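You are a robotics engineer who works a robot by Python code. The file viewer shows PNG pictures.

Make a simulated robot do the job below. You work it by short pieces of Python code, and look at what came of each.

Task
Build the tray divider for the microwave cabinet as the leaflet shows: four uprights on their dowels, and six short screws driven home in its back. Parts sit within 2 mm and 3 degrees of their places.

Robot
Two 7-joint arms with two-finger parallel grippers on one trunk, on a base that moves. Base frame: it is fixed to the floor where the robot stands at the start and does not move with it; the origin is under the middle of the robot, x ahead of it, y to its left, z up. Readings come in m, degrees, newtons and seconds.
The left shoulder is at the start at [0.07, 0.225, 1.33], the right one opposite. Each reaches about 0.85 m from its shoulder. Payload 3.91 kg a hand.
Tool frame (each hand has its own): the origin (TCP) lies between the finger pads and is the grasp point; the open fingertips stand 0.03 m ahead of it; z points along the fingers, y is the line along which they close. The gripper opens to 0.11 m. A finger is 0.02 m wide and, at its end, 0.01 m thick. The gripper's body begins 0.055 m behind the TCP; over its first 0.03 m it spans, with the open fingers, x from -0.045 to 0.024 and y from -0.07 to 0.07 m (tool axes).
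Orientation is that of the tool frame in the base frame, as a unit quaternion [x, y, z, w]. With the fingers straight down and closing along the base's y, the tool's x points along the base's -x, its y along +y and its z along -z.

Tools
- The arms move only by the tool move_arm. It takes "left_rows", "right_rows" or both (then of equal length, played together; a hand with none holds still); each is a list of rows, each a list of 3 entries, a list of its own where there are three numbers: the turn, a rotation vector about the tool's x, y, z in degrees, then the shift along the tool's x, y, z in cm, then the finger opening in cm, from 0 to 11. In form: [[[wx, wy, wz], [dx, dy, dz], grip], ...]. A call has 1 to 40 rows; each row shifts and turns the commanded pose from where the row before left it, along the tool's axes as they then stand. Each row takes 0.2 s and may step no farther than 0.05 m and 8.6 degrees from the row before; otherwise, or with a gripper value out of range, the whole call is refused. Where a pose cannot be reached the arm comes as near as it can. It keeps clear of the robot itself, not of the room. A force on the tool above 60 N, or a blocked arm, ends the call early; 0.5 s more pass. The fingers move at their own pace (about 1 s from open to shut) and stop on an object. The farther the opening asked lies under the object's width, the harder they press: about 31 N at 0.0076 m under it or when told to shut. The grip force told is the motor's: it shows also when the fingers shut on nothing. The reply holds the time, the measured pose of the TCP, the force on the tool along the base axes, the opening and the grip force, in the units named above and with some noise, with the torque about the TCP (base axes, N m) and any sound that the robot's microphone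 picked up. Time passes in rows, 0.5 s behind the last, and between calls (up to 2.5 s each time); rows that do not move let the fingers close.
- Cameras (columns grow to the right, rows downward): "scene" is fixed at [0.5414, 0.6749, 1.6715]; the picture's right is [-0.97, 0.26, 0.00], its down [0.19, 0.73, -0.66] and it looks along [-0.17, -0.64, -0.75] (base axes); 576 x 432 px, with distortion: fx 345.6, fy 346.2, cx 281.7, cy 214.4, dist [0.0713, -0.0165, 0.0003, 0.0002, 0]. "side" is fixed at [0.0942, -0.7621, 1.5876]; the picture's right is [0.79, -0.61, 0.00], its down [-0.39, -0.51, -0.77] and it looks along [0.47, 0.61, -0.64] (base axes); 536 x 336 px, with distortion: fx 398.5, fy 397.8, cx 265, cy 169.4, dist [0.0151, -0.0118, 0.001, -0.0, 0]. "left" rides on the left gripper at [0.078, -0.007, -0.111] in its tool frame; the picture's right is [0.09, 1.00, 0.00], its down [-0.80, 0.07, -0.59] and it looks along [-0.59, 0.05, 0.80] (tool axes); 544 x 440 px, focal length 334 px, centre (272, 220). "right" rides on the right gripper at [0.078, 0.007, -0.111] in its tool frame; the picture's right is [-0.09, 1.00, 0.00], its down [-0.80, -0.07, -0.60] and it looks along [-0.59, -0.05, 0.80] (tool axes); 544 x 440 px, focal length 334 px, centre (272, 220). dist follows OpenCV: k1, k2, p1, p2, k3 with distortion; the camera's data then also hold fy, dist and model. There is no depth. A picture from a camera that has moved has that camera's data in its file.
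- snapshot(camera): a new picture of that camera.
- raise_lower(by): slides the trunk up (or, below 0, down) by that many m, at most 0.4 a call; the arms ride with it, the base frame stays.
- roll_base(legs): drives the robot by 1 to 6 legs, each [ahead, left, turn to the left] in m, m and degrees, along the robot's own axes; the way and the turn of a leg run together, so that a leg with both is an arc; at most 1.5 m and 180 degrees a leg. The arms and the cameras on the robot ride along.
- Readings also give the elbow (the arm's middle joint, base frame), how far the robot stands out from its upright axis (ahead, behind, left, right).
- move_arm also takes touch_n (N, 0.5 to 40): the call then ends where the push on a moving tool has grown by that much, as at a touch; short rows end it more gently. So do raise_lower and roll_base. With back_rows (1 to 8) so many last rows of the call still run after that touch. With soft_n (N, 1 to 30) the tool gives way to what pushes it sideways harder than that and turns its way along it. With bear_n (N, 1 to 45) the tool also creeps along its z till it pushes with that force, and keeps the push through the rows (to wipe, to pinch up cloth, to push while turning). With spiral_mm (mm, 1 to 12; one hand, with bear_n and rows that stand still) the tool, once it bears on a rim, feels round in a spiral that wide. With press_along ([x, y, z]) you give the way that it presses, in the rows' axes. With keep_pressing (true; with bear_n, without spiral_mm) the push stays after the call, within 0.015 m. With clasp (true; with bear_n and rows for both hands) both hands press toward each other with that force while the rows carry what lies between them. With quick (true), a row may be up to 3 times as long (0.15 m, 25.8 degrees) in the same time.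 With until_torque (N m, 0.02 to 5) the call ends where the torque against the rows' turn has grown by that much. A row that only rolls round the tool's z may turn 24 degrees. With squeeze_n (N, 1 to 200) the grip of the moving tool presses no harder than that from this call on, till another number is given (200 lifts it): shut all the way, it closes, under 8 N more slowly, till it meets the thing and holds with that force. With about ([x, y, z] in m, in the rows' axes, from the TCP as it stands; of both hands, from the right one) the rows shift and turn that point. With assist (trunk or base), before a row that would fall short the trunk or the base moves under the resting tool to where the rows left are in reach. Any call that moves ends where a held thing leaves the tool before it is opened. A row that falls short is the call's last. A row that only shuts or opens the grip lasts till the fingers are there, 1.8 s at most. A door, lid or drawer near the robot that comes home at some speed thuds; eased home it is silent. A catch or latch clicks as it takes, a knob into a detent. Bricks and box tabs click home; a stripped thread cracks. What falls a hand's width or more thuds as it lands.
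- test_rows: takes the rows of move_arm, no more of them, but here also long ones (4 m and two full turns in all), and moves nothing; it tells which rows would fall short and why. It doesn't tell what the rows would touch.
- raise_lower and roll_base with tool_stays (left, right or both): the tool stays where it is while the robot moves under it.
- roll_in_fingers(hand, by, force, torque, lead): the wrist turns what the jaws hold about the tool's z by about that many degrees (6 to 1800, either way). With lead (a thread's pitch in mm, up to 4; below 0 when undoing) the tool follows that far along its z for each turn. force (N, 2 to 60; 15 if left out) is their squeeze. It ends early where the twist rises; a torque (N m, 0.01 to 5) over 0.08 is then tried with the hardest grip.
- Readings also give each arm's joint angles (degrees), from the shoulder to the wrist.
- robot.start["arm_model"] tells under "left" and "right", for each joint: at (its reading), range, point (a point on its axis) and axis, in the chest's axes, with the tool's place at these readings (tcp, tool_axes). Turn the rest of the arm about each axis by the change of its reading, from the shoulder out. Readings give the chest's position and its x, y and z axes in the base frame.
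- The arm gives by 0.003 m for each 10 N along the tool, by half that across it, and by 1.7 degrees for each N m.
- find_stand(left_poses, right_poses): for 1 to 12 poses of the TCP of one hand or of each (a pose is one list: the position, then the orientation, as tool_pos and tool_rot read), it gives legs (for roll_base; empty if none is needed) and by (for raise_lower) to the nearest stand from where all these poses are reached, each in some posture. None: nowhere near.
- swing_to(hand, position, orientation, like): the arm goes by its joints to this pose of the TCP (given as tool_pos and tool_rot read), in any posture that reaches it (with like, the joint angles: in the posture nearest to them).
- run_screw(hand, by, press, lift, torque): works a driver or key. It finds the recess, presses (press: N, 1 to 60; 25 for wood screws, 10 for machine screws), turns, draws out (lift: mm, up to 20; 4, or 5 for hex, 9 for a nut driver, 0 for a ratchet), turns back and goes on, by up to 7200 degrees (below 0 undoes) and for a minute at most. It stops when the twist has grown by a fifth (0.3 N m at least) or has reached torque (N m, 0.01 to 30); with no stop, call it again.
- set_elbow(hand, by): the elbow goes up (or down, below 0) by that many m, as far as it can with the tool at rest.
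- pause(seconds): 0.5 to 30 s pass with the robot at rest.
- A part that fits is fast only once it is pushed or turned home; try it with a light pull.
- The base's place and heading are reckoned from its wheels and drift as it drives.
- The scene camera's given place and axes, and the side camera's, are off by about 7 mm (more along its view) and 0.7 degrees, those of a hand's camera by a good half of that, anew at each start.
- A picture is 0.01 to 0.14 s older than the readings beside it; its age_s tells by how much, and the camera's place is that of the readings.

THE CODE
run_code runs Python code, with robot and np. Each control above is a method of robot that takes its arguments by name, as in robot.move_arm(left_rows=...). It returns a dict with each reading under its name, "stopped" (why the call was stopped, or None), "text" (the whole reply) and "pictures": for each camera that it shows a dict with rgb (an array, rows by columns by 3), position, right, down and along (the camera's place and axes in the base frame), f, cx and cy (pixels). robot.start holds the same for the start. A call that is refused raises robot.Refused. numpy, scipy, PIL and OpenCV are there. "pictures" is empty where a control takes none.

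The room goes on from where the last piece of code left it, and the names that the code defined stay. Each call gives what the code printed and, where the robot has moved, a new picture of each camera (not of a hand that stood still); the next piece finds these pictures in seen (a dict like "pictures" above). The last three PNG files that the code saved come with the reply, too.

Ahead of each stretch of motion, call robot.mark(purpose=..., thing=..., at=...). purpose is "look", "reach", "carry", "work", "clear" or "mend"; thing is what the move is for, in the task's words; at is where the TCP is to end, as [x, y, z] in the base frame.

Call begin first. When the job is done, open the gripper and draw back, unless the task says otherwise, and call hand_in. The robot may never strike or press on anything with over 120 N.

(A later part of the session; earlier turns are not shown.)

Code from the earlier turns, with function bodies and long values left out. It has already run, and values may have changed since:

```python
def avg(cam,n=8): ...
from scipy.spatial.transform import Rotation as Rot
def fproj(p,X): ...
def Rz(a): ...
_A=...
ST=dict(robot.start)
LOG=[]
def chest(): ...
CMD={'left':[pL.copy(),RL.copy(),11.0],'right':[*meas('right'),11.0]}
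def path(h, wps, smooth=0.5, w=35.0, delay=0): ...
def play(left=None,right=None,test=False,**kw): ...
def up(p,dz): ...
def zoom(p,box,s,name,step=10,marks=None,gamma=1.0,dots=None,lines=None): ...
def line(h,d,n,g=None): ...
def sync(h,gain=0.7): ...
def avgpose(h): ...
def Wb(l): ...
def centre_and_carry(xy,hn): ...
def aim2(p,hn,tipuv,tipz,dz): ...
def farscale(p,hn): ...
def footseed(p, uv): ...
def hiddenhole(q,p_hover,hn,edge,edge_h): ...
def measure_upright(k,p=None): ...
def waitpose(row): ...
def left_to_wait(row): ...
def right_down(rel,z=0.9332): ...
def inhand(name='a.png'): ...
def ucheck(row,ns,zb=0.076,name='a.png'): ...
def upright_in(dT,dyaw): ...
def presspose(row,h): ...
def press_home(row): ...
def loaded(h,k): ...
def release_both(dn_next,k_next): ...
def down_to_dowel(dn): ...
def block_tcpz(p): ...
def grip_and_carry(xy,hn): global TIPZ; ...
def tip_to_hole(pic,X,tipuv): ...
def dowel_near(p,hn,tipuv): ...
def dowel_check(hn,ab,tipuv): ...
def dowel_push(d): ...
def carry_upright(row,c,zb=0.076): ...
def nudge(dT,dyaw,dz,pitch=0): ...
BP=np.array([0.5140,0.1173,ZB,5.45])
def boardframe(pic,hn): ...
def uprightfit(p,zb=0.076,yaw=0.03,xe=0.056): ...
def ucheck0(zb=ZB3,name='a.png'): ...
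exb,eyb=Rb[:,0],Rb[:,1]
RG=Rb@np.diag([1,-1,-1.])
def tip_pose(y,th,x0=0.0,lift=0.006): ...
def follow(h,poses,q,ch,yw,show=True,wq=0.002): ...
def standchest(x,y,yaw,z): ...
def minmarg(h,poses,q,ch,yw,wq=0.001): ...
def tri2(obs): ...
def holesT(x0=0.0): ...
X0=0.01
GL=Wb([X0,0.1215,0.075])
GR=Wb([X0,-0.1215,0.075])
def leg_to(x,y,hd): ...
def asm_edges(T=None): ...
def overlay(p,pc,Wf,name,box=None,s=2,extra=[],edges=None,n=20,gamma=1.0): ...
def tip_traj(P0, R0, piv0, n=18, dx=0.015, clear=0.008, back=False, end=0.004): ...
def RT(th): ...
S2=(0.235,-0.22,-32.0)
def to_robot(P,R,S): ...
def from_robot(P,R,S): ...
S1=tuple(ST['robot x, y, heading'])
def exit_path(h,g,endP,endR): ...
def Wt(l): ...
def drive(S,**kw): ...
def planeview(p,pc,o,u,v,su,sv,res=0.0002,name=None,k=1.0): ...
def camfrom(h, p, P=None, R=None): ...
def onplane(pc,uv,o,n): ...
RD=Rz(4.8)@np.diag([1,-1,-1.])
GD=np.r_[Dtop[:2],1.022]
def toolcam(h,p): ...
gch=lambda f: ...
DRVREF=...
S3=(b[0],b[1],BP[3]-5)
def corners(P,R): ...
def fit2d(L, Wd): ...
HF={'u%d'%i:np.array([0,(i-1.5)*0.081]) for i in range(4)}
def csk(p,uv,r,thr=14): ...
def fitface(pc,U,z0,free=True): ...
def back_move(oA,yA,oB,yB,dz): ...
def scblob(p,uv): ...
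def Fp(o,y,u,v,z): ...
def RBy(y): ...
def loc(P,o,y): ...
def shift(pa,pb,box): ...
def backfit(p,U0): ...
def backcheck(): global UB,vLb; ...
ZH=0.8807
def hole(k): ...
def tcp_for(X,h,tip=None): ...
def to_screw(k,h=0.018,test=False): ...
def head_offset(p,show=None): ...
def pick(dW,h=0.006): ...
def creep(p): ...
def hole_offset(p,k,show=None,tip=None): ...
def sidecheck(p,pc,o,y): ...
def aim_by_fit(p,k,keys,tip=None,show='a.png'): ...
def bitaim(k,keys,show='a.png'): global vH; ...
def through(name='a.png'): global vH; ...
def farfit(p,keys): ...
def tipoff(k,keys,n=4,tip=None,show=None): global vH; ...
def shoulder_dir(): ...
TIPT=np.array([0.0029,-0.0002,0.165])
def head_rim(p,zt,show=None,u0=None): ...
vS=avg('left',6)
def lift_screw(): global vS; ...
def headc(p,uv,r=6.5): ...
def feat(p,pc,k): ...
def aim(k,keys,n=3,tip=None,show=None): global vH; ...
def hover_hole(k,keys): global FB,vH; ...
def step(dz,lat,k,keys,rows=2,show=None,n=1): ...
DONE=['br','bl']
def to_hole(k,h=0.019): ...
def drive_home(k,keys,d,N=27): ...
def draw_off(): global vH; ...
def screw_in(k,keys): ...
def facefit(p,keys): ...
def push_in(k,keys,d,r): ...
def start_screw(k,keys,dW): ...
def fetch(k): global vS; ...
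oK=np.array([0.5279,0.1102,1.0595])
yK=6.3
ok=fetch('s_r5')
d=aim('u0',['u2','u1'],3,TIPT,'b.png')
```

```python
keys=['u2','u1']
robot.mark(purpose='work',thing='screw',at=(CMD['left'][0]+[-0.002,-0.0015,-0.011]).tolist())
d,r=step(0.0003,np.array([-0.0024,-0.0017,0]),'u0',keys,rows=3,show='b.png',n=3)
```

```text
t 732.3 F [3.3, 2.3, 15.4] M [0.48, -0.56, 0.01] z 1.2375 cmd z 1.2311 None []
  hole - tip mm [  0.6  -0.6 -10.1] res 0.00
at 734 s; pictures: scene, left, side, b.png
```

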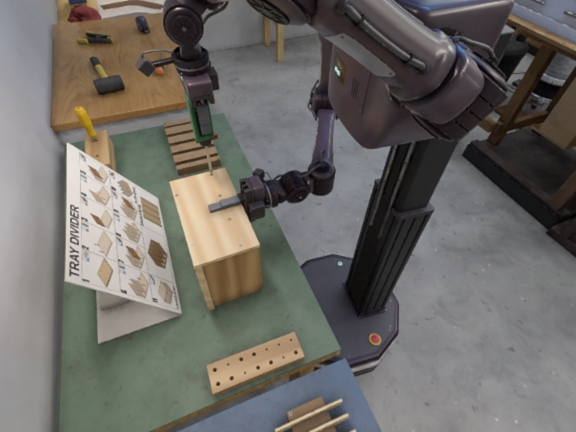

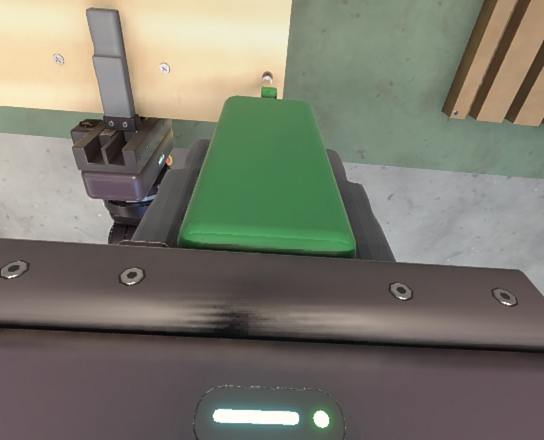

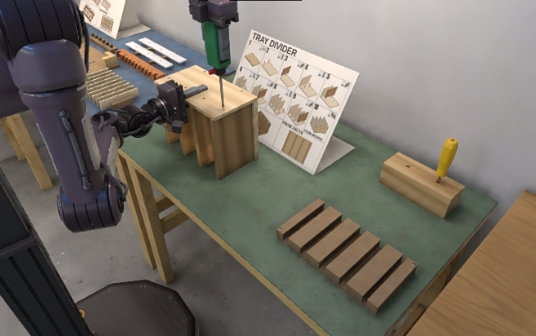

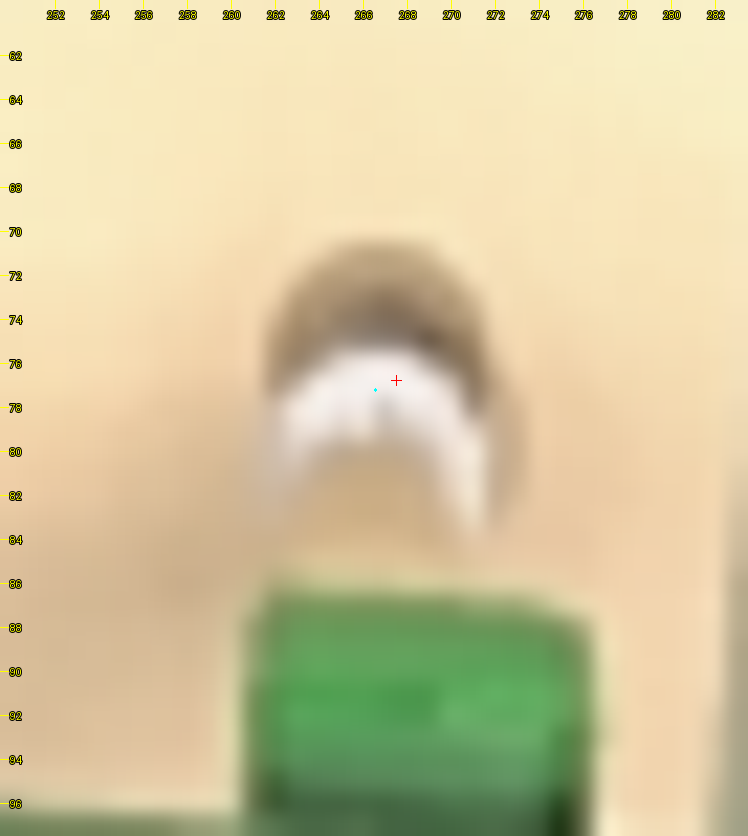

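```python
d=push_in('u0',keys,d,r)
if d is not None:
    d,r=drive_home('u0',keys,d)
```

```text
t 737.6 F [1.2, 1.9, 9.8] M [0.2, -0.2, 0.15] z 1.2328 cmd z 1.2284 None []
  hole - tip mm [ 1.  -0.2 -9.3] res 0.00
t 742.9 F [-0.2, 2.2, 23.0] [-0.01, 1.83, 21.02] M [0.36, -0.06, 0.54] z 1.2212 None []
  hole - tip mm [ 0.8 -0.3  2.2] res 0.00
at 743 s; pictures: scene, left, side, b.png
```

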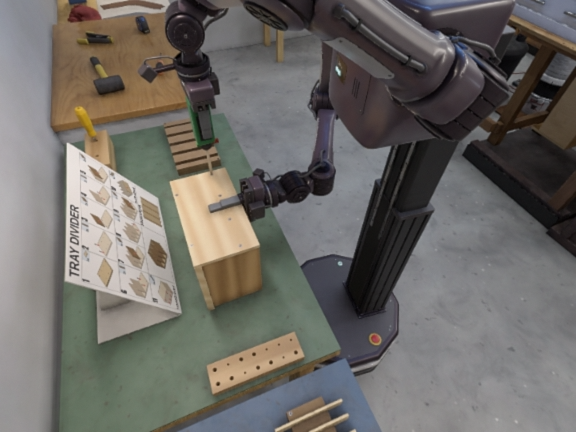

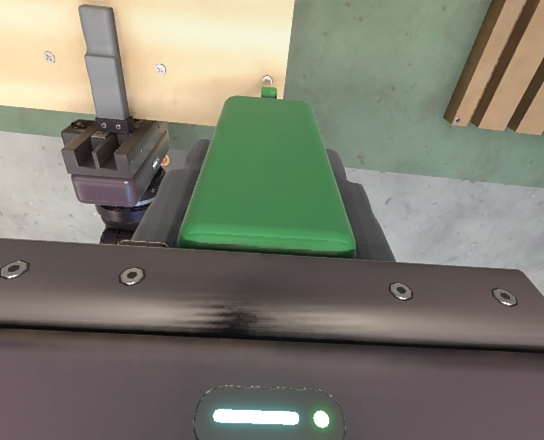

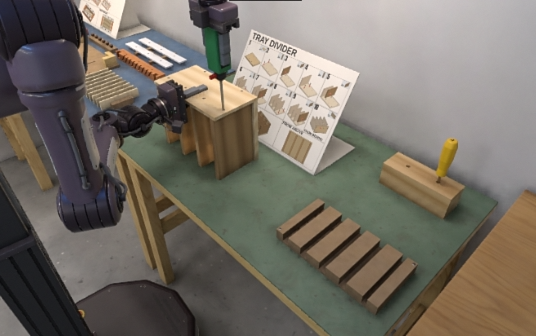

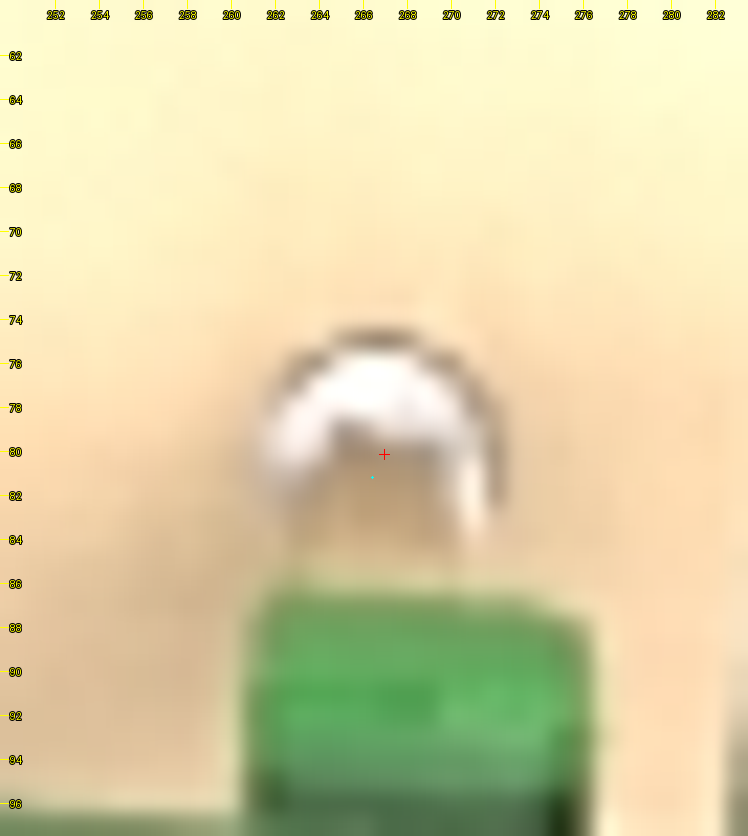

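```python
draw_off(); DONE.append('u0')
print(S1,S2,S3); print(RD, GD); print(DRVREF if not hasattr(DRVREF,'keys') else DRVREF.keys())
```

```text
t=744.5 stopped=None
 left pos [ 0.5349 -0.0118  1.2477] err(mm) [-1.2 -0.5 -0.5] rot err [ 0.01 -0.11 -0.06] F [1.0, 1.4, -3.1] M [0.02, 0.02, 0.0] w 0.0420 gf 31.1 q [ 127.   -4. -110.   88.  -68.   37.    9.]
  > left joints allow a turn about the tool's z of: [160.0, -170.0]
(0.0424, 0.0651, 5.3) (0.235, -0.22, -32.0) (np.float64(0.10585342118040963), np.float64(0.07835940167557885), np.float64(0.4500000000000002))
[[ 0.9965  0.0837  0.    ]
 [ 0.0837 -0.9965  0.    ]
 [ 0.      0.     -1.    ]] [ 0.8827 -0.3497  1.022 ]
dict_keys(['p', 'pose', 'cmd', 'S'])
at 744 s; pictures: scene, left, side, c.png
```

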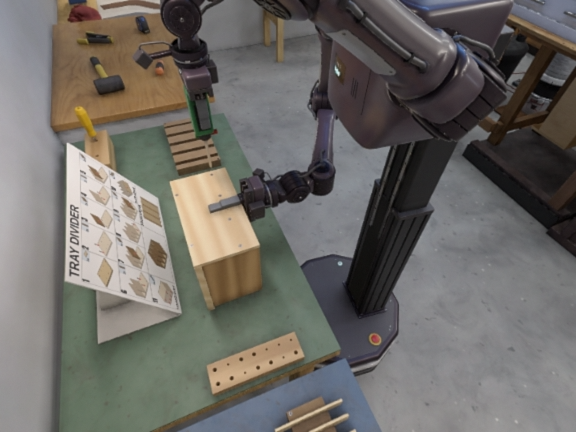

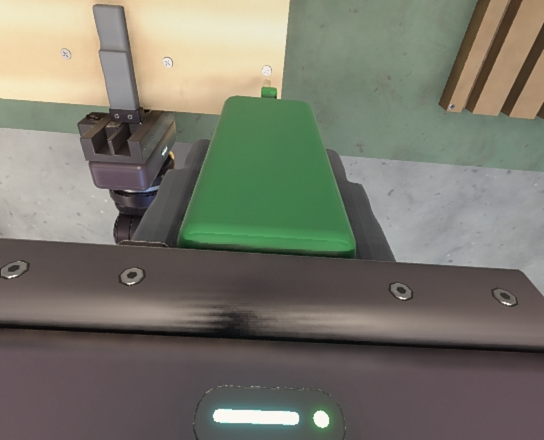

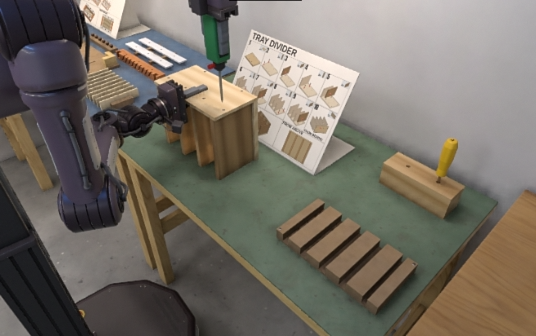

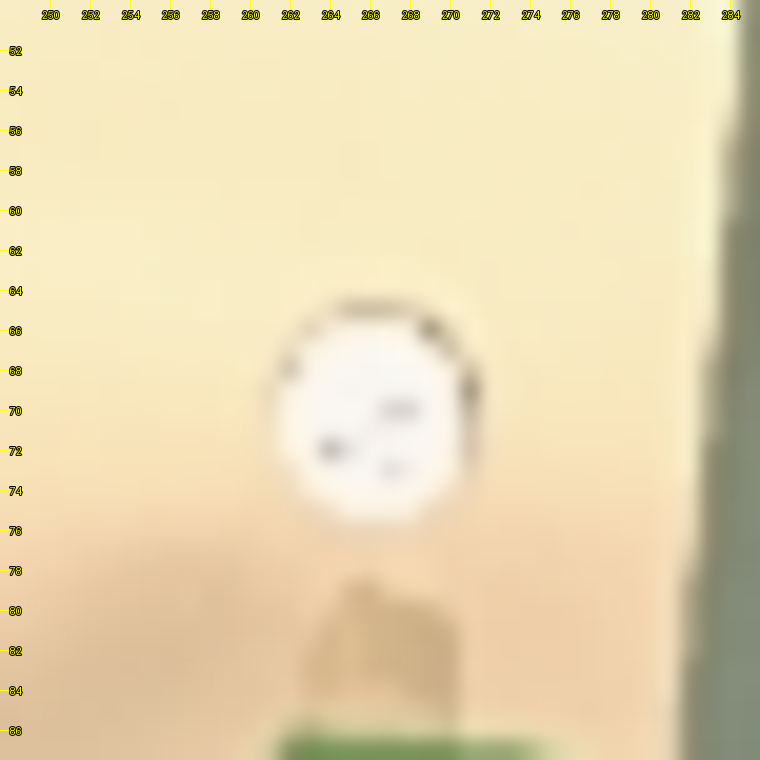

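```python
print(DRVREF['pose'],DRVREF['cmd'],DRVREF['S'], HF, oK,yK,BP,X0,exb,eyb)
vS=avg('scene',16); vD=avg('side',16); vR=avg('right',8)
zoom(vS,(150,150,290,320),6,'a.png',step=10)
zoom(vD,(140,20,370,190),5,'b.png',step=10)
from PIL import Image
Image.fromarray(vR['rgb'].astype(np.uint8)).save('c.png')
```

```text
(array([ 0.8823, -0.3497,  1.022 ]), array([[ 0.8924,  0.4513, -0.0022],
       [ 0.4513, -0.8924, -0.0066],
       [-0.005 ,  0.0049, -1.    ]])) [array([ 0.8845, -0.3508,  1.022 ]), array([[ 0.8933,  0.4494, -0.0031],
       [ 0.4494, -0.8933, -0.0036],
       [-0.0044,  0.0018, -1.    ]]), 0.0] (0.2411, -0.2172, -32.3) {'u0': array([ 0.    , -0.1215]), 'u1': array([ 0.    , -0.0405]), 'u2': array([0.    , 0.0405]), 'u3': array([0.    , 0.1215]), 'bl': array([0.0975, 0.081 ]), 'br': array([ 0.0975, -0.081 ])} [0.5279 0.1102 1.0595] 6.3 [0.514  0.1173 0.8655 5.45  ] 0.01 [0.9955 0.095  0.    ] [-0.095   0.9955  0.    ]
at 744 s; pictures: a.png, b.png, c.png
```

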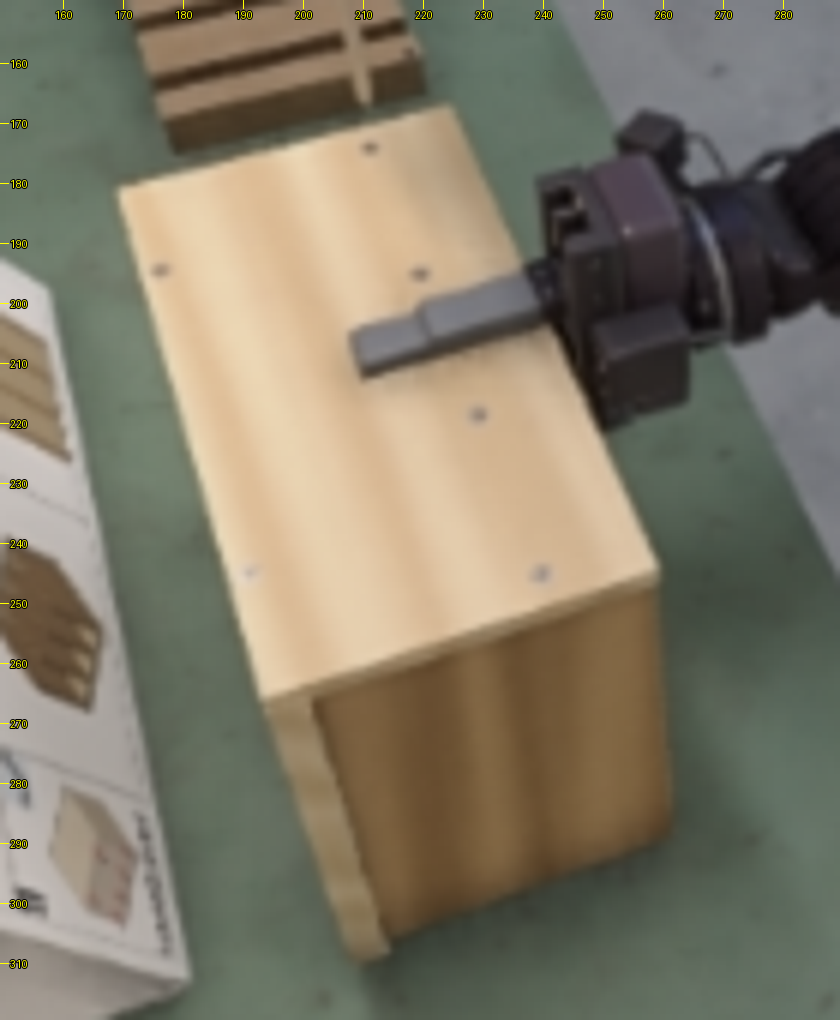

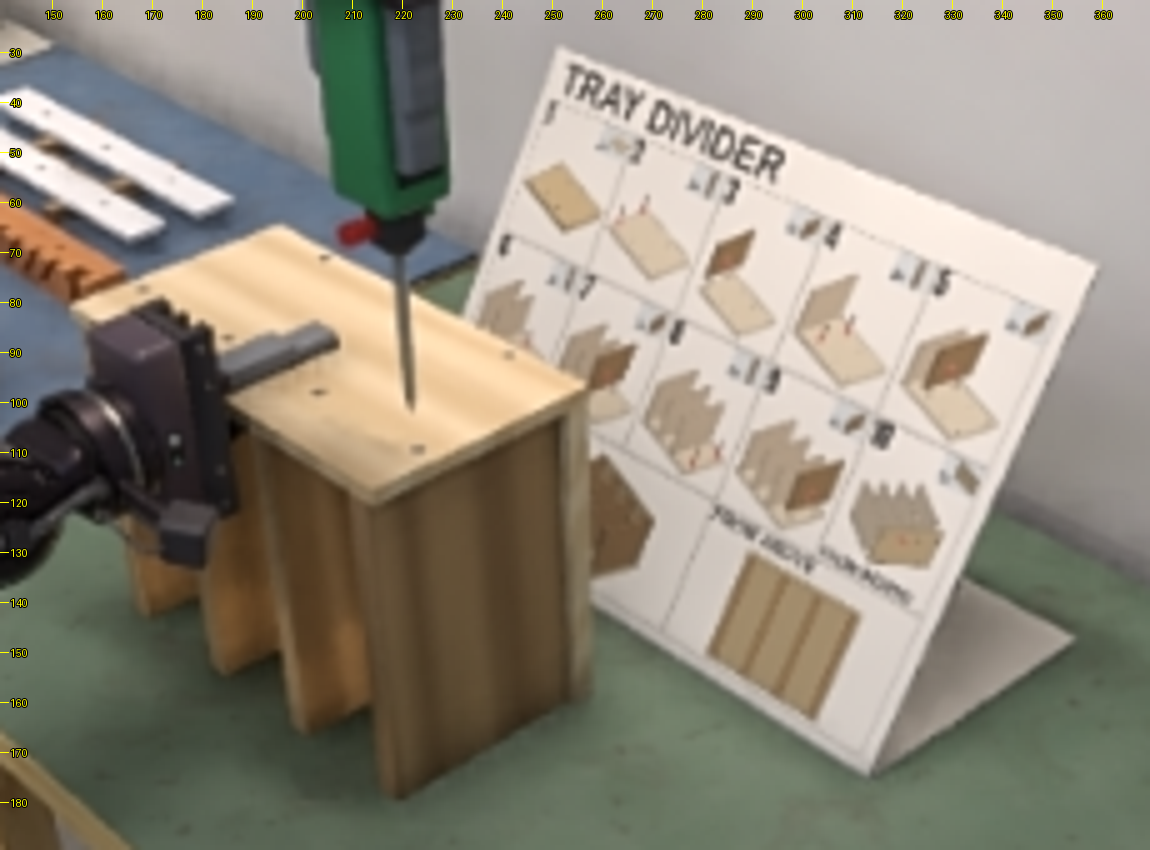

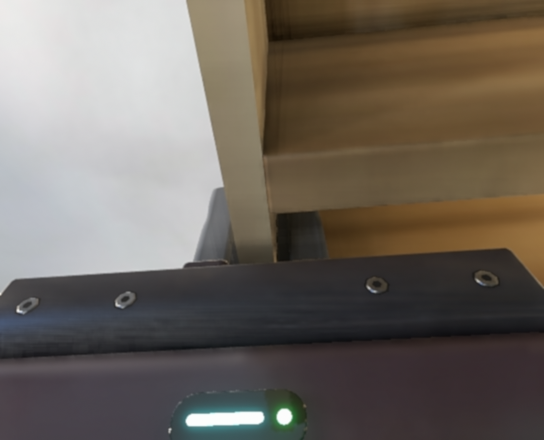

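```python
print({k:v for k,v in ST.items() if k not in('text',)})
for i,l in enumerate(LOG):
    if 'left_tool_pos' in l and 'right_tool_pos' in l:
        zl=Rot.from_quat(l['left_tool_rot']).as_matrix()[:,2]; zr=Rot.from_quat(l['right_tool_rot']).as_matrix()[:,2]
        if 300<l['time']<480: print(i,'t%.0f'%l['time'],np.round(l['robot x, y, heading'],3),'ch %.2f'%l['chest position'][2],'L',np.round(l['left_tool_pos'],3),zl.round(1),np.round(l['left_joint angles']).astype(int),'w%.3f'%l['left_grip_width'],'R',np.round(l['right_tool_pos'],3),zr.round(1),np.round(l['right_joint angles']).astype(int),'w%.3f'%l['right_grip_width'])
```

```text
-0.157, 0.0002], [0.0657, -0.227, 0.0001], [0.1369, -0.2639, 0.0409], [0.3098, -0.3316, 0.141], [0.2602, -0.0508, 0.124], [0.2964, -0.0398, 0.0592], [0.2967, -0.0397, 0.0042]], 'axis': [[0.0, -1.0, -0.0015], [0.4978, 0.0013, -0.8673], [0.7915, -0.4094, 0.4537], [-0.5119, -0.0386, 0.8582], [0.827, 0.248, 0.5045], [-0.2876, 0.9577, 0.0006], [0.0055, 0.0023, -1.0]], 'slides': [False, False, False, False, False, False, False], 'tcp': [0.2974, -0.0394, -0.1308], 'tool_axes': [[-1.0, -0.0002, -0.0055], [-0.0002, 1.0, 0.0023], [0.0055, 0.0023, -1.0]]}}, "left joints allow a turn about the tool's z of": [160.0, -170.0], 'left_mean force': [-0.01, 1.83, 21.02], 'right_mean force': [-0.39, -0.21, -2.94], 'stopped in row 10 (left hand)': "the force on the tool changed by as much as was asked; the commanded pose now lies on the row's line, as far along as the tool got", 'stopped in row 6 (left hand)': "the force on the tool changed by as much as was asked; the commanded pose now lies on the row's line, as far along as the tool got", 'stopped in row 8 (left hand)': "the force on the tool changed by as much as was asked; the commanded pose now lies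 on the row's line, as far along as the tool got", 'the left tool went since the first touch': [-0.0002, 0.0004, -0.0026], 'stopped in row 9 (left hand)': "the force on the tool changed by as much as was asked; the commanded pose now lies on the row's line, as far along as the tool got", "right joints allow a turn about the tool's z of": [160.0, -90.0], 'stopped in row 8 (right hand)': "the force on the tool changed by as much as was asked; the commanded pose now lies on the row's line, as far along as the tool got", 'right_still pressing with': 14, 'stopped in row 5 (left hand)': "the force on the tool changed by as much as was asked; the commanded pose now lies on the row's line, as far along as the tool got", 'stopped in row 11 (left hand)': "the force on the tool changed by as much as was asked; the commanded pose now lies on the row's line, as far along as the tool got", 'stopped in row 13 (left hand)': "the force on the tool changed by as much as was asked; the commanded pose now lies on the row's line, as far along as the tool got", 'stopped in row 4 (left hand)': "the force on the tool changed by as much as was asked; the commanded pose now lies on the row's line, as far along as the tool got", 'stopped in row 9 (right hand)': "the force on the tool changed by as much as was asked; the commanded pose now lies on the row's line, as far along as the tool got", 'turned': 0.0, 'stopped in row 2 (left hand)': "the force on the tool changed by as much as was asked; the commanded pose now lies on the row's line, as far along as the tool got"}
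116 t300 [  0.241  -0.217 -32.3  ] ch 1.40 L [ 0.881 -0.35   1.023] [-0. -0. -1.] [  90   22 -119   55  -65   16    5] w0.042 R [ 0.599 -0.52   0.955] [-0. -0. -1.] [  89   14 -124   86  -55    1  -55] w0.009
117 t302 [  0.241  -0.217 -32.3  ] ch 1.40 L [ 0.88  -0.35   1.102] [ 0. -0. -1.] [  99   26 -116   62  -73   17    6] w0.042 R [ 0.598 -0.519  1.075] [-0. -0. -1.] [ 102   20 -116   98  -67    8  -50] w0.009
118 t308 [  0.241  -0.217 -32.3  ] ch 1.40 L [ 0.649 -0.429  1.267] [ 0.  0. -1.] [ 130   15 -115  100  -70   36   -3] w0.042 R [ 0.459 -0.653  1.086] [ 0.9 -0.5  0. ] [  28   65 -106  116   84  -11  -49] w0.009
119 t311 [ 0.105  0.082 -0.4  ] ch 1.40 L [0.563 0.111 1.268] [ 0.  0. -1.] [ 130   15 -115  100  -70   36   -3] w0.042 R [ 0.52  -0.178  1.086] [1.  0.1 0. ] [  28   65 -106  117   84  -11  -49] w0.009
120 t314 [ 0.105  0.082 -0.4  ] ch 1.40 L [0.562 0.11  1.268] [ 0.  0. -1.] [ 130   15 -115  100  -70   36   -3] w0.042 R [0.535 0.111 1.065] [1.  0.1 0. ] [  4  11 -77  94  72  -4 -84] w0.009
121 t318 [ 0.105  0.082 -0.4  ] ch 1.40 L [0.597 0.116 1.289] [-0.  0. -1.] [ 132   12 -118   91  -72   40  -10] w0.042 R [0.557 0.155 1.081] [ 1. -0. -0.] [  0  -6 -68  84  71   2 -91] w0.009
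122 t319 [ 0.105  0.082 -0.4  ] ch 1.40 L [0.597 0.117 1.288] [-0.  0. -1.] [ 131   12 -118   91  -72   40  -10] w0.042 R [0.556 0.155 1.059] [ 1. -0. -0.] [  0  -7 -68  79  71   4 -86] w0.009
123 t323 [ 0.105  0.082 -0.4  ] ch 1.40 L [0.597 0.118 1.289] [-0.  0. -1.] [ 132   12 -118   91  -72   40  -10] w0.042 R [0.552 0.008 1.06 ] [1.  0.1 0. ] [ -6  24 -62 106  60  -1 -79] w0.009
124 t326 [ 0.105  0.082 -0.4  ] ch 1.40 L [0.597 0.117 1.288] [-0.  0. -1.] [ 132   12 -118   91  -72   40  -10] w0.042 R [0.535 0.106 1.081] [1.  0.1 0. ] [ -4  12 -68 102  60   0 -89] w0.009
125 t327 [ 0.105  0.082 -0.4  ] ch 1.40 L [0.597 0.117 1.288] [-0.  0. -1.] [ 132   12 -118   91  -72   40  -10] w0.042 R [0.536 0.104 1.057] [1.  0.1 0. ] [ -4  11 -67  97  60   3 -86] w0.009
126 t328 [ 0.105  0.082 -0.4  ] ch 1.40 L [0.597 0.117 1.288] [-0.  0. -1.] [ 132   12 -118   91  -72   40  -10] w0.042 R [0.533 0.108 1.058] [1.  0.1 0. ] [ -5  11 -67  97  60   3 -86] w0.009
127 t329 [ 0.105  0.082 -0.4  ] ch 1.40 L [0.597 0.117 1.288] [-0.  0. -1.] [ 132   12 -118   91  -72   40  -10] w0.042 R [0.533 0.108 1.054] [1.  0.1 0. ] [ -5  11 -67  97  60   3 -86] w0.009
128 t329 [ 0.105  0.082 -0.4  ] ch 1.40 L [0.597 0.117 1.288] [-0.  0. -1.] [ 132   12 -118   91  -72   40  -10] w0.042 R [0.533 0.108 1.054] [ 1.   0.1 -0. ] [ -5  11 -67  97  60   3 -86] w0.009
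129 t330 [ 0.105  0.082 -0.4  ] ch 1.40 L [0.597 0.117 1.288] [-0.  0. -1.] [ 132   12 -118   91  -72   40  -10] w0.042 R [0.534 0.106 1.054] [ 1.   0.1 -0. ] [ -5  11 -67  97  60   3 -86] w0.009
130 t331 [ 0.105  0.082 -0.4  ] ch 1.40 L [0.597 0.117 1.288] [ 0.  0. -1.] [ 131   12 -118   90  -72   40  -10] w0.042 R [0.533 0.106 1.054] [1.  0.1 0. ] [ -5  11 -67  97  60   3 -86] w0.009
131 t335 [ 0.105  0.082 -0.4  ] ch 1.40 L [0.504 0.394 1.063] [-0. -0. -1.] [ 108   67 -127  115  -69   -2  -39] w0.042 R [0.534 0.106 1.054] [1.  0.1 0. ] [ -5  11 -67  97  60   3 -85] w0.009
132 t336 [ 0.105  0.082 -0.4  ] ch 1.40 L [0.505 0.392 1.052] [-0.  0. -1.] [ 106   67 -126  114  -68   -3  -40] w0.042 R [0.534 0.106 1.054] [1.  0.1 0. ] [ -5  11 -67  97  60   3 -86] w0.009
133 t361 [ 0.105  0.082 -0.4  ] ch 1.40 L [0.506 0.392 1.064] [ 0. -0. -1.] [ 106   68 -124  116  -70   -3  -39] w0.042 R [0.535 0.106 1.054] [1.  0.1 0. ] [ -5  11 -67  97  60   3 -86] w0.009
134 t367 [ 0.105  0.082 -0.4  ] ch 1.40 L [0.629 0.039 1.266] [-0. -0. -1.] [ 125   -4 -119   71  -72   43  -12] w0.042 R [0.534 0.105 1.054] [1.  0.1 0. ] [ -5  11 -67  97  60   3 -86] w0.009
135 t368 [ 0.105  0.082 -0.4  ] ch 1.40 L [0.631 0.04  1.249] [-0. -0. -1.] [ 123   -4 -119   71  -71   41  -11] w0.042 R [0.534 0.105 1.054] [1.  0.1 0. ] [ -5  11 -67  97  60   3 -86] w0.009
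136 t418 [ 0.105  0.082 -0.4  ] ch 1.40 L [0.634 0.037 1.239] [-0. -0. -1.] [ 121   -4 -119   70  -72   39  -12] w0.042 R [0.534 0.105 1.054] [1.  0.1 0. ] [ -5  11 -67  97  60   3 -86] w0.009
137 t419 [ 0.105  0.082 -0.4  ] ch 1.40 L [0.635 0.037 1.236] [-0.  0. -1.] [ 121   -4 -119   70  -72   39  -12] w0.042 R [0.534 0.105 1.054] [1.  0.1 0. ] [ -5  11 -67  97  60   3 -86] w0.009
138 t421 [ 0.105  0.082 -0.4  ] ch 1.40 L [0.63  0.039 1.234] [ 0. -0. -1.] [ 121   -3 -118   72  -71   38  -10] w0.042 R [0.534 0.105 1.054] [1.  0.1 0. ] [ -5  11 -67  97  60   3 -86] w0.009
139 t423 [ 0.105  0.082 -0.4  ] ch 1.40 L [0.632 0.038 1.235] [ 0.  0. -1.] [ 121   -3 -118   72  -71   37  -10] w0.042 R [0.534 0.105 1.054] [1.  0.1 0. ] [ -5  11 -66  97  59   3 -86] w0.009
140 t426 [ 0.105  0.082 -0.4  ] ch 1.40 L [0.63  0.039 1.252] [ 0.  0. -1.] [ 123   -4 -119   72  -71   41  -11] w0.042 R [0.534 0.105 1.054] [1.  0.1 0. ] [ -5  11 -67  97  59   3 -86] w0.009
141 t426 [ 0.105  0.082 -0.4  ] ch 1.40 L [0.635 0.039 1.239] [-0. -0. -1.] [ 122   -4 -120   71  -70   40  -11] w0.042 R [0.534 0.105 1.054] [1.  0.1 0. ] [ -5  11 -67  97  60   3 -86] w0.009
142 t427 [ 0.105  0.082 -0.4  ] ch 1.40 L [0.635 0.039 1.238] [-0. -0. -1.] [ 122   -4 -120   71  -70   40  -11] w0.042 R [0.534 0.105 1.054] [1.  0.1 0. ] [ -5  11 -67  97  60   3 -86] w0.009
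at 744 s; pictures: none, as the robot has not moved
```

```python
for i,l in enumerate(LOG):
    if 'left_tool_pos' in l and 'right_tool_pos' in l:
        zl=Rot.from_quat(l['left_tool_rot']).as_matrix()[:,2]; zr=Rot.from_quat(l['right_tool_rot']).as_matrix()[:,2]
        if 85<=i<=117: print(i,'t%.0f'%l['time'],np.round(l['robot x, y, heading'],3),'ch %.2f'%l['chest position'][2],'L',np.round(l['left_tool_pos'],3),zl.round(1),np.round(l['left_joint angles']).astype(int),'w%.3f'%l['left_grip_width'],l['left_wrist_force'],'R',np.round(l['right_tool_pos'],3),zr.round(1),np.round(l['right_joint angles']).astype(int),'w%.3f'%l['right_grip_width'])
for k in ['left_elbow','right_elbow','stands out','chest position','right_joint angles','right_wrist_force','right_moment']: print(k,[ (kk,v) for kk,v in ST.items() if kk.startswith(k)])
print(_A['left'][5].tolist(),_A['right'][5].tolist()); print(GL,GR,RG)
```

```text
-91] w0.006 [0.1, 0.5, -0.1] R [ 0.633 -0.461  1.046] [-0. -0. -1.] [  92   93 -111   87  -71    0  -88] w0.028
86 t217 [ 0.162  0.024 13.9  ] ch 1.41 L [ 0.465 -0.006  0.905] [ 0. -0. -1.] [  71  -11 -122   83  -60  -15  -93] w0.006 [-0.8, 1.2, -3.7] R [ 0.633 -0.46   1.046] [-0. -0. -1.] [  92   93 -111   87  -71    0  -88] w0.028
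87 t218 [ 0.162  0.024 13.9  ] ch 1.41 L [ 0.465 -0.006  0.905] [-0.  0. -1.] [  71  -11 -122   83  -60  -15  -93] w0.022 [-0.1, 0.4, -0.4] R [ 0.633 -0.46   1.046] [-0. -0. -1.] [  92   93 -111   87  -71    0  -88] w0.028
88 t223 [ 0.162  0.024 13.9  ] ch 1.42 L [0.557 0.394 0.906] [-0. -0. -1.] [  81   40 -126   81  -47   -1 -144] w0.022 [0.4, -0.3, -0.3] R [ 0.633 -0.46   1.046] [-0. -0. -1.] [  92   93 -112   87  -70    1  -88] w0.028
89 t224 [ 0.162  0.024 13.9  ] ch 1.42 L [0.559 0.396 0.907] [-0. -0. -1.] [  81   40 -126   81  -47   -1 -144] w0.006 [0.0, -0.7, 0.0] R [ 0.633 -0.46   1.046] [-0. -0. -1.] [  92   93 -112   87  -70    1  -88] w0.028
90 t229 [ 0.162  0.024 13.9  ] ch 1.41 L [0.582 0.002 0.935] [ 0.  0. -1.] [  76  -14 -118   64  -62   -2 -107] w0.006 [0.7, 1.1, -0.1] R [ 0.633 -0.46   1.046] [-0. -0. -1.] [  92   93 -111   88  -71    0  -88] w0.028
91 t230 [ 0.162  0.024 13.9  ] ch 1.41 L [0.585 0.005 0.918] [ 0.  0. -1.] [  72  -14 -117   60  -62   -4 -110] w0.006 [-0.6, -0.8, -0.3] R [ 0.633 -0.461  1.046] [-0. -0. -1.] [  92   93 -111   88  -71    0  -88] w0.028
92 t232 [ 0.162  0.024 13.9  ] ch 1.41 L [0.585 0.003 0.908] [ 0. -0. -1.] [  69  -14 -115   57  -63   -7 -114] w0.006 [-0.4, -0.6, -3.3] R [ 0.633 -0.46   1.046] [-0. -0. -1.] [  92   93 -111   88  -71    0  -88] w0.028
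93 t233 [ 0.162  0.024 13.9  ] ch 1.41 L [0.584 0.004 0.909] [ 0.  0. -1.] [  69  -14 -115   58  -63   -7 -114] w0.022 [0.1, 0.2, -0.2] R [ 0.633 -0.46   1.046] [-0. -0. -1.] [  92   93 -111   87  -71    0  -88] w0.028
94 t236 [ 0.162  0.024 13.9  ] ch 1.41 L [0.43  0.094 1.062] [ 0.3  0.  -1. ] [  98    2 -117  130  -72  -25  -63] w0.000 [0.0, 0.5, 0.0] R [ 0.638 -0.454  0.949] [ 0. -0. -1.] [  80   83 -120   80  -51    5  -83] w0.028
95 t237 [ 0.162  0.024 13.9  ] ch 1.41 L [0.429 0.095 1.063] [ 0.3  0.  -1. ] [  98    2 -117  130  -72  -25  -63] w0.000 [0.0, -0.7, 0.5] R [ 0.636 -0.455  0.949] [-0.  0. -1.] [  80   84 -120   80  -51    6  -84] w0.015
96 t241 [ 0.162  0.024 13.9  ] ch 1.41 L [0.429 0.095 1.063] [ 0.3  0.  -1. ] [  98    2 -116  130  -72  -24  -63] w0.000 [-1.1, -0.1, 0.3] R [0.573 0.001 0.988] [ 0.  0. -1.] [  80   33 -110  106  -68  -15  -10] w0.015
97 t242 [ 0.162  0.024 13.9  ] ch 1.41 L [0.429 0.095 1.063] [ 0.3  0.  -1. ] [  98    2 -116  130  -72  -24  -63] w0.000 [-0.9, 0.3, -0.3] R [0.567 0.002 0.981] [ 0.  0. -1.] [  80   33 -110  106  -67  -15  -10] w0.015
98 t244 [ 0.162  0.024 13.9  ] ch 1.41 L [0.429 0.095 1.063] [ 0.3  0.  -1. ] [  98    2 -116  130  -72  -24  -63] w0.000 [-0.1, 0.3, -0.1] R [0.569 0.    0.974] [-0.  0. -1.] [  79   33 -110  105  -66  -16  -11] w0.015
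99 t247 [ 0.162  0.024 13.9  ] ch 1.41 L [0.429 0.095 1.063] [ 0.3  0.  -1. ] [  98    2 -116  130  -72  -24  -63] w0.000 [-0.3, 0.2, -0.2] R [0.567 0.    0.955] [ 0.  0. -1.] [  77   32 -111  102  -64  -17  -13] w0.020
100 t248 [ 0.162  0.024 13.9  ] ch 1.41 L [0.429 0.095 1.062] [ 0.3  0.  -1. ] [  98    2 -116  130  -72  -24  -63] w0.000 [-0.5, -0.1, -0.1] R [0.568 0.    0.956] [-0. -0. -1.] [  77   32 -111  103  -64  -17  -13] w0.015
101 t250 [ 0.162  0.024 13.9  ] ch 1.41 L [0.429 0.094 1.063] [ 0.3  0.  -1. ] [  98    2 -116  129  -72  -24  -64] w0.000 [-0.6, -0.5, -0.6] R [0.568 0.002 0.948] [-0. -0. -1.] [  76   31 -111  100  -64  -17  -14] w0.015
102 t252 [ 0.162  0.024 13.9  ] ch 1.41 L [ 0.452 -0.01   1.04 ] [ 0.3  0.  -1. ] [  95  -17 -115  109  -71  -18  -64] w0.000 [0.3, -0.2, 0.3] R [0.568 0.002 0.948] [-0. -0. -1.] [  76   31 -111  100  -64  -17  -14] w0.015
103 t253 [ 0.162  0.024 13.9  ] ch 1.41 L [ 0.451 -0.011  1.035] [ 0.3  0.  -1. ] [  94  -17 -115  108  -70  -19  -64] w0.000 [0.2, 0.0, -0.1] R [0.568 0.002 0.947] [-0. -0. -1.] [  76   31 -111  100  -64  -17  -14] w0.015
104 t256 [ 0.162  0.024 13.9  ] ch 1.41 L [ 0.45  -0.011  1.026] [ 0.3  0.  -1. ] [  93  -18 -117  107  -69  -20  -64] w0.000 [-2.3, 4.1, 45.3] R [0.567 0.001 0.939] [ 0.  0. -1.] [  75   31 -112   99  -62  -18  -15] w0.015
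105 t260 [ 0.162  0.024 13.9  ] ch 1.41 L [0.513 0.24  1.05 ] [-0. -0. -1.] [  96   36 -116  115  -67   -4  -21] w0.032 [0.3, 0.0, 0.0] R [ 0.537 -0.001  0.957] [-0. -0. -1.] [  75   32 -111  107  -66  -20   -9] w0.032
106 t264 [0.042 0.065 5.3  ] ch 1.41 L [0.513 0.24  1.051] [-0. -0. -1.] [  96   29 -116   94  -67    4  -25] w0.032 [0.1, -0.1, -0.6] R [ 0.537 -0.001  0.956] [-0. -0. -1.] [  78   24 -109   81  -65   -7  -32] w0.032
107 t266 [0.042 0.065 5.3  ] ch 1.41 L [0.511 0.239 0.94 ] [ 0.  0. -1.] [  83   24 -120   82  -56   -3  -31] w0.015 [-0.7, 1.9, 5.0] R [ 0.536 -0.004  0.941] [ 0.  0. -1.] [  77   23 -110   79  -63   -8  -34] w0.015
108 t268 [0.042 0.065 5.3  ] ch 1.40 L [0.515 0.239 0.97 ] [ 0.2  0.  -1. ] [  87   30 -119   96  -55  -16  -26] w0.015 [1.0, 0.6, -10.2] R [ 0.538 -0.003  0.967] [ 0.2  0.  -1. ] [  80   30 -110   93  -60  -20  -28] w0.015
109 t275 [0.042 0.065 5.3  ] ch 1.40 L [0.528 0.239 0.963] [ 1.   0.1 -0. ] [  30   26 -107   74   84  -26 -132] w0.015 [-0.7, -0.1, -9.2] R [ 0.551 -0.002  0.963] [ 1.   0.1 -0. ] [  29   24 -105   73   84  -26 -134] w0.015
110 t276 [0.042 0.065 5.3  ] ch 1.40 L [0.527 0.242 0.961] [1.  0.1 0. ] [  25   26  -99   72   81  -20 -133] w0.015 [0.9, 3.7, -4.2] R [ 0.55  -0.002  0.96 ] [1.  0.1 0. ] [  24   23  -97   71   81  -19 -135] w0.015
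111 t288 [0.042 0.065 5.3  ] ch 1.40 L [0.604 0.351 1.187] [-0. -0. -1.] [ 113   30 -121   74  -77   24  -12] w0.060 [0.0, 0.4, -0.3] R [0.479 0.085 1.109] [-0.  0. -1.] [ 105   15 -112  101  -69   10  -42] w0.032
112 t291 [  0.241  -0.217 -32.3  ] ch 1.40 L [ 0.862 -0.332  1.186] [-0. -0. -1.] [ 113   30 -121   74  -77   24  -12] w0.060 [-0.2, 0.2, -0.6] R [ 0.599 -0.466  1.109] [ 0.  0. -1.] [ 105   15 -112  101  -69   10  -42] w0.032
113 t294 [  0.241  -0.217 -32.3  ] ch 1.40 L [ 0.883 -0.347  1.03 ] [ 0. -0. -1.] [  94   22 -125   58  -62   20  -13] w0.058 [0.1, -0.1, -0.3] R [ 0.598 -0.516  0.954] [ 0. -0. -1.] [  89   14 -124   86  -55    1  -54] w0.028
114 t296 [  0.241  -0.217 -32.3  ] ch 1.40 L [ 0.884 -0.351  1.021] [-0. -0. -1.] [  93   21 -126   56  -61   21  -14] w0.054 [-1.3, -1.1, -0.3] R [ 0.598 -0.52   0.954] [-0. -0. -1.] [  89   14 -124   86  -55    1  -55] w0.024
115 t297 [  0.241  -0.217 -32.3  ] ch 1.40 L [ 0.884 -0.351  1.022] [ 0.  0. -1.] [  93   21 -126   56  -61   20  -13] w0.052 [1.0, 0.8, -0.7] R [ 0.599 -0.519  0.955] [-0. -0. -1.] [  89   14 -124   86  -55    1  -55] w0.009
116 t300 [  0.241  -0.217 -32.3  ] ch 1.40 L [ 0.881 -0.35   1.023] [-0. -0. -1.] [  90   22 -119   55  -65   16    5] w0.042 [-1.0, 1.0, 0.4] R [ 0.599 -0.52   0.955] [-0. -0. -1.] [  89   14 -124   86  -55    1  -55] w0.009
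117 t302 [  0.241  -0.217 -32.3  ] ch 1.40 L [ 0.88  -0.35   1.102] [ 0. -0. -1.] [  99   26 -116   62  -73   17    6] w0.042 [0.0, 0.1, -2.9] R [ 0.598 -0.519  1.075] [-0. -0. -1.] [ 102   20 -116   98  -67    8  -50] w0.009
left_elbow [('left_elbow', [0.4179, 0.2581, 1.5755])]
right_elbow [('right_elbow', [0.1576, -0.1819, 1.1042])]
stands out [('stands out', [0.533, 0.265, 0.284, 0.323])]
chest position [('chest position', [0.1098, 0.077, 1.3979])]
right_joint angles [('right_joint angles', [-5.1, 9.7, -66.3, 96.7, 59.8, 3.0, -86.8])]
right_wrist_force [('right_wrist_force', [-2.5, 0.7, -4.2])]
right_moment [('right_moment', [-0.09, 0.06, -0.04])]
[[-66.0, 170.0], [-23.0, 147.0], [-147.0, 147.0], [2.0, 144.0], [-84.0, 84.0], [-115.0, 115.0], [-172.0, 172.0]] [[-66.0, 170.0], [-23.0, 147.0], [-147.0, 147.0], [2.0, 144.0], [-84.0, 84.0], [-115.0, 115.0], [-172.0, 172.0]]
[0.5124 0.2392 0.9405] [ 0.5355 -0.0027  0.9405] [[ 0.9955  0.095   0.    ]
 [ 0.095  -0.9955  0.    ]
 [ 0.      0.     -1.    ]]
at 744 s; pictures: none, as the robot has not moved
```

```python
sync('right',1.0); print(CMD['right'])
Sn=tuple(ST['robot x, y, heading']); print(Sn)
uK=Rz(yK)@[1,0,0]
pR,RR,_=CMD['right']
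RH=Rz(-5.45)@RT(90)     # horizontal, camera up, in the robot's own frame
PRe,RRe=from_robot(np.array([0.33,-0.16,1.02]),RH,Sn)
pathR=path('right',[(None,None,3.2,0.1,0.8),(pR-0.085*uK,None,3.2,0.11),(pR-0.105*uK+[0,-0.005,0],None,3.2,0.1),(PRe,RRe,3.2,0.12)],smooth=0.5,w=38)
PLe,RLe=from_robot(np.array([0.50,0.20,1.275]),Rz(32.3-12)@RD,Sn)
pathL=path('left',[(up(CMD['left'][0],0.025),None,0.0,0.08),(PLe,RLe,0.0,0.09)],smooth=0.8,w=30)
print(len(pathR),len(pathL))
play(left=pathL,right=pathR,test=True)
ch,yw=chest()
o=follow('right',[p[:2] for p in pathR[::2]],ST['right_joint angles'],ch,yw)
o=follow('left',[p[:2] for p in pathL[::4]],ST['left_joint angles'],ch,yw)
for p in pathR[:14]: print(((Rz(-yK)@(p[0]-oK))*1000).round(1),p[2])
```

```text
[array([0.5356, 0.1084, 1.0549]), array([[ 0.1161, -0.0017,  0.9932],
       [-0.9932, -0.0005,  0.1161],
       [ 0.0003, -1.    , -0.0018]]), 0.0]
(0.1049, 0.0816, -0.4)
24 23
24 rows; every row is in reach
right [0.536 0.108 1.055] q [ -8.   8. -62.  97.  56.   5. -89.] e 0.0000 m 28 elbow [ 0.14 -0.17  1.1 ]
right [0.536 0.108 1.055] q [ -9.   7. -61.  97.  54.   6. -90.] e 0.0000 m 30 elbow [ 0.14 -0.17  1.1 ]
right [0.534 0.108 1.055] q [-10.   7. -60.  97.  53.   6. -90.] e 0.0000 m 30 elbow [ 0.13 -0.17  1.1 ]
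right [0.501 0.105 1.055] q [-16.   8. -61. 101.  54.  10. -93.] e 0.0000 m 30 elbow [ 0.1  -0.18  1.11]
right [0.459 0.1   1.055] q [-22.  10. -62. 104.  55.  15. -94.] e 0.0000 m 29 elbow [ 0.07 -0.18  1.12]
right [0.432 0.085 1.053] q [-26.  13. -62. 107.  55.  18. -98.] e 0.0000 m 29 elbow [ 0.05 -0.2   1.13]
right [0.432 0.057 1.048] q [ -27.   17.  -61.  109.   56.   17. -110.] e 0.0000 m 28 elbow [ 0.05 -0.22  1.13]
right [0.432 0.029 1.042] q [ -28.   20.  -59.  111.   57.   16. -122.] e 0.0000 m 27 elbow [ 0.05 -0.24  1.14]
right [0.433 0.    1.036] q [ -28.   24.  -58.  112.   59.   16. -133.] e 0.0000 m 25 elbow [ 0.05 -0.26  1.15]
right [ 0.433 -0.028  1.031] q [ -29.   28.  -57.  112.   61.   15. -144.] e 0.0000 m 23 elbow [ 0.05 -0.27  1.15]
right [ 0.433 -0.056  1.025] q [ -28.   31.  -56.  111.   64.   15. -154.] e 0.0001 m 18 elbow [ 0.06 -0.29  1.16]
right [ 0.434 -0.079  1.02 ] q [ -28.   34.  -56.  110.   66.   15. -162.] e 0.0001 m 10 elbow [ 0.06 -0.3   1.16]
left [ 0.535 -0.012  1.248] q [ 129.   -5. -114.   88.  -63.   40.   10.] e 0.0000 m 18 elbow [0.41 0.25 1.58]
left [0.541 0.01  1.273] q [ 133.   -1. -115.   91.  -63.   43.   10.] e 0.0000 m 21 elbow [0.4  0.27 1.6 ]
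left [0.557 0.077 1.273] q [ 135.    9. -119.   97.  -63.   41.    9.] e 0.0000 m 21 elbow [0.4  0.32 1.6 ]
left [0.574 0.144 1.274] q [ 136.   18. -123.  100.  -66.   39.    5.] e 0.0000 m 18 elbow [0.39 0.37 1.6 ]
left [0.59  0.211 1.274] q [ 137.   26. -127.  101.  -69.   38.   -1.] e 0.0000 m 15 elbow [0.38 0.41 1.59]
left [0.605 0.273 1.275] q [ 138.   32. -132.   98.  -72.   37.   -7.] e 0.0001 m 12 elbow [0.36 0.44 1.58]
[ 7.5 -2.6 -4.6] 0.0
[ 7.5 -2.6 -4.6] 3.2
[ 7.5 -2.6 -4.6] 3.2
[ 7.5 -2.6 -4.6] 3.2
[ 6.1 -2.6 -4.6] 3.2
[-6.5 -2.6 -4.6] 3.2
[-27.3  -2.6  -4.6] 3.2
[-48.4  -2.6  -4.6] 3.2
[-69.4  -2.9  -4.6] 3.2
[-88.2  -5.8  -4.7] 3.2
[-98.1 -14.8  -6.1] 3.2
[-100.1  -28.5   -8.9] 3.2
[-101.4  -42.5  -11.7] 3.2
[-102.7  -56.5  -14.6] 3.2
at 744 s; pictures: scene, side
```

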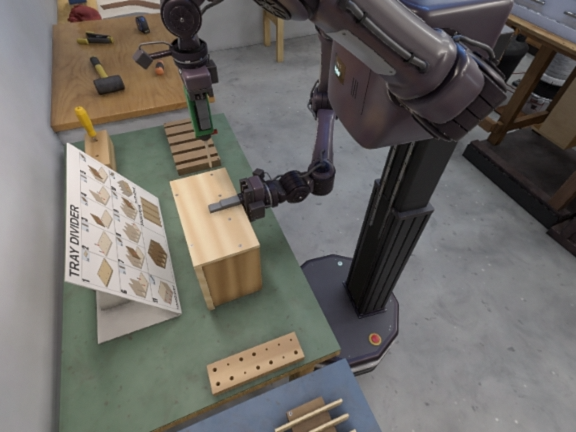

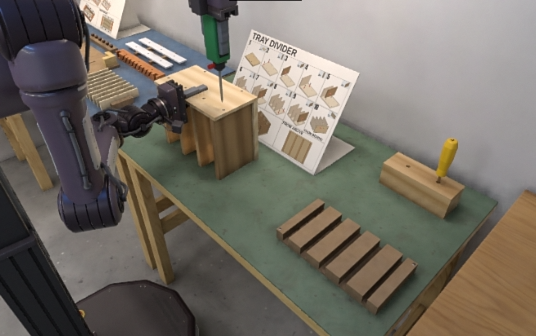

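```python
robot.mark(purpose='clear',thing='back',at=PRe.tolist())
r=play(left=pathL,right=pathR)
print(ST['right_elbow'],ST['stands out'])
```

```text
t=749.5 stopped=None
 left pos [0.6061 0.278  1.2743] err(mm) [-0.2 -0.1 -0.7] rot err [-0.09 -0.14 -0.33] F [-0.8, -0.8, -3.2] M [-0.01, 0.01, 0.05] w 0.0420 gf 30.3 q [ 136.   34. -128.   98.  -76.   34.   -9.]
 right pos [ 0.4332 -0.0814  1.0183] err(mm) [-0.6 -0.7 -1.7] rot err [-0.   -0.    0.08] F [0.9, 0.0, -0.3] M [0.0, 0.01, 0.0] w 0.0319 gf 0.1 q [ -22.   37.  -64.  109.   73.   13. -160.]
  > left joints allow a turn about the tool's z of: [170.0, -180.0]
  > right joints allow a turn about the tool's z of: [360.0, -10.0]
[0.0865, -0.3156, 1.1653] [0.593, 0.265, 0.46, 0.467]
at 750 s; pictures: scene, right, left, side
```

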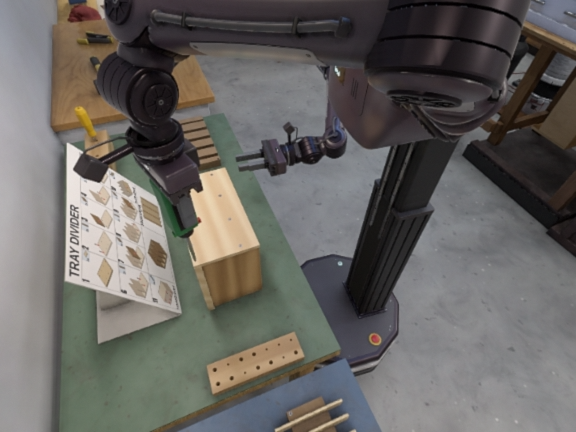

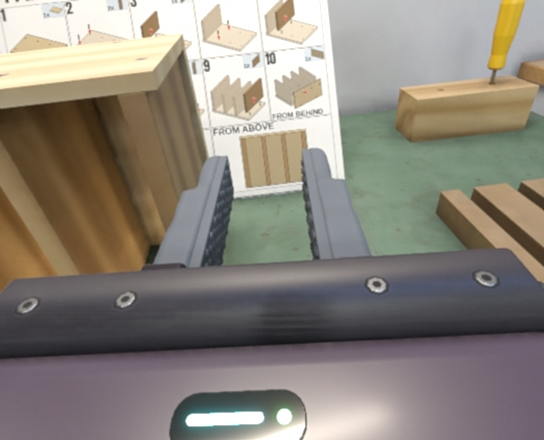

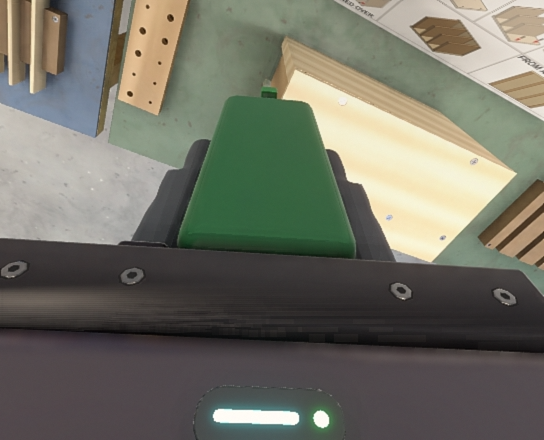

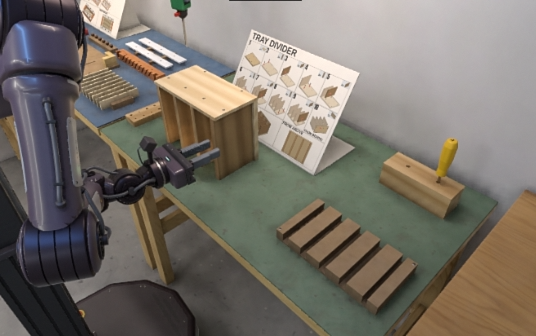

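```python
vR=avg('right',16); vL=avg('left',16); vD=avg('side',16)
pcR=camfrom('right',vR,*avgpose('right')); pcL=camfrom('left',vL,*avgpose('left'))
print({k:fproj(pcR,hole(k)).round(0) for k in HF}); print({k:fproj(pcL,hole(k)).round(0) for k in HF})
zoom(vR,(0,20,220,140),5,'a.png',step=20)
zoom(vL,(260,30,530,270),4,'b.png',step=20,gamma=2.0)
zoom(vD,(145,55,270,190),7,'c.png',step=10)
```

```text
{'u0': array([141.,  57.]), 'u1': array([ 1., 74.]), 'u2': array([-143.,   91.]), 'u3': array([-292.,  109.]), 'bl': array([-88.,  65.]), 'br': array([115.,  41.])}
{'u0': array([443., 237.]), 'u1': array([389., 217.]), 'u2': array([330., 195.]), 'u3': array([264., 171.]), 'bl': array([342., 101.]), 'br': array([474., 161.])}
at 750 s; pictures: a.png, b.png, c.png
```

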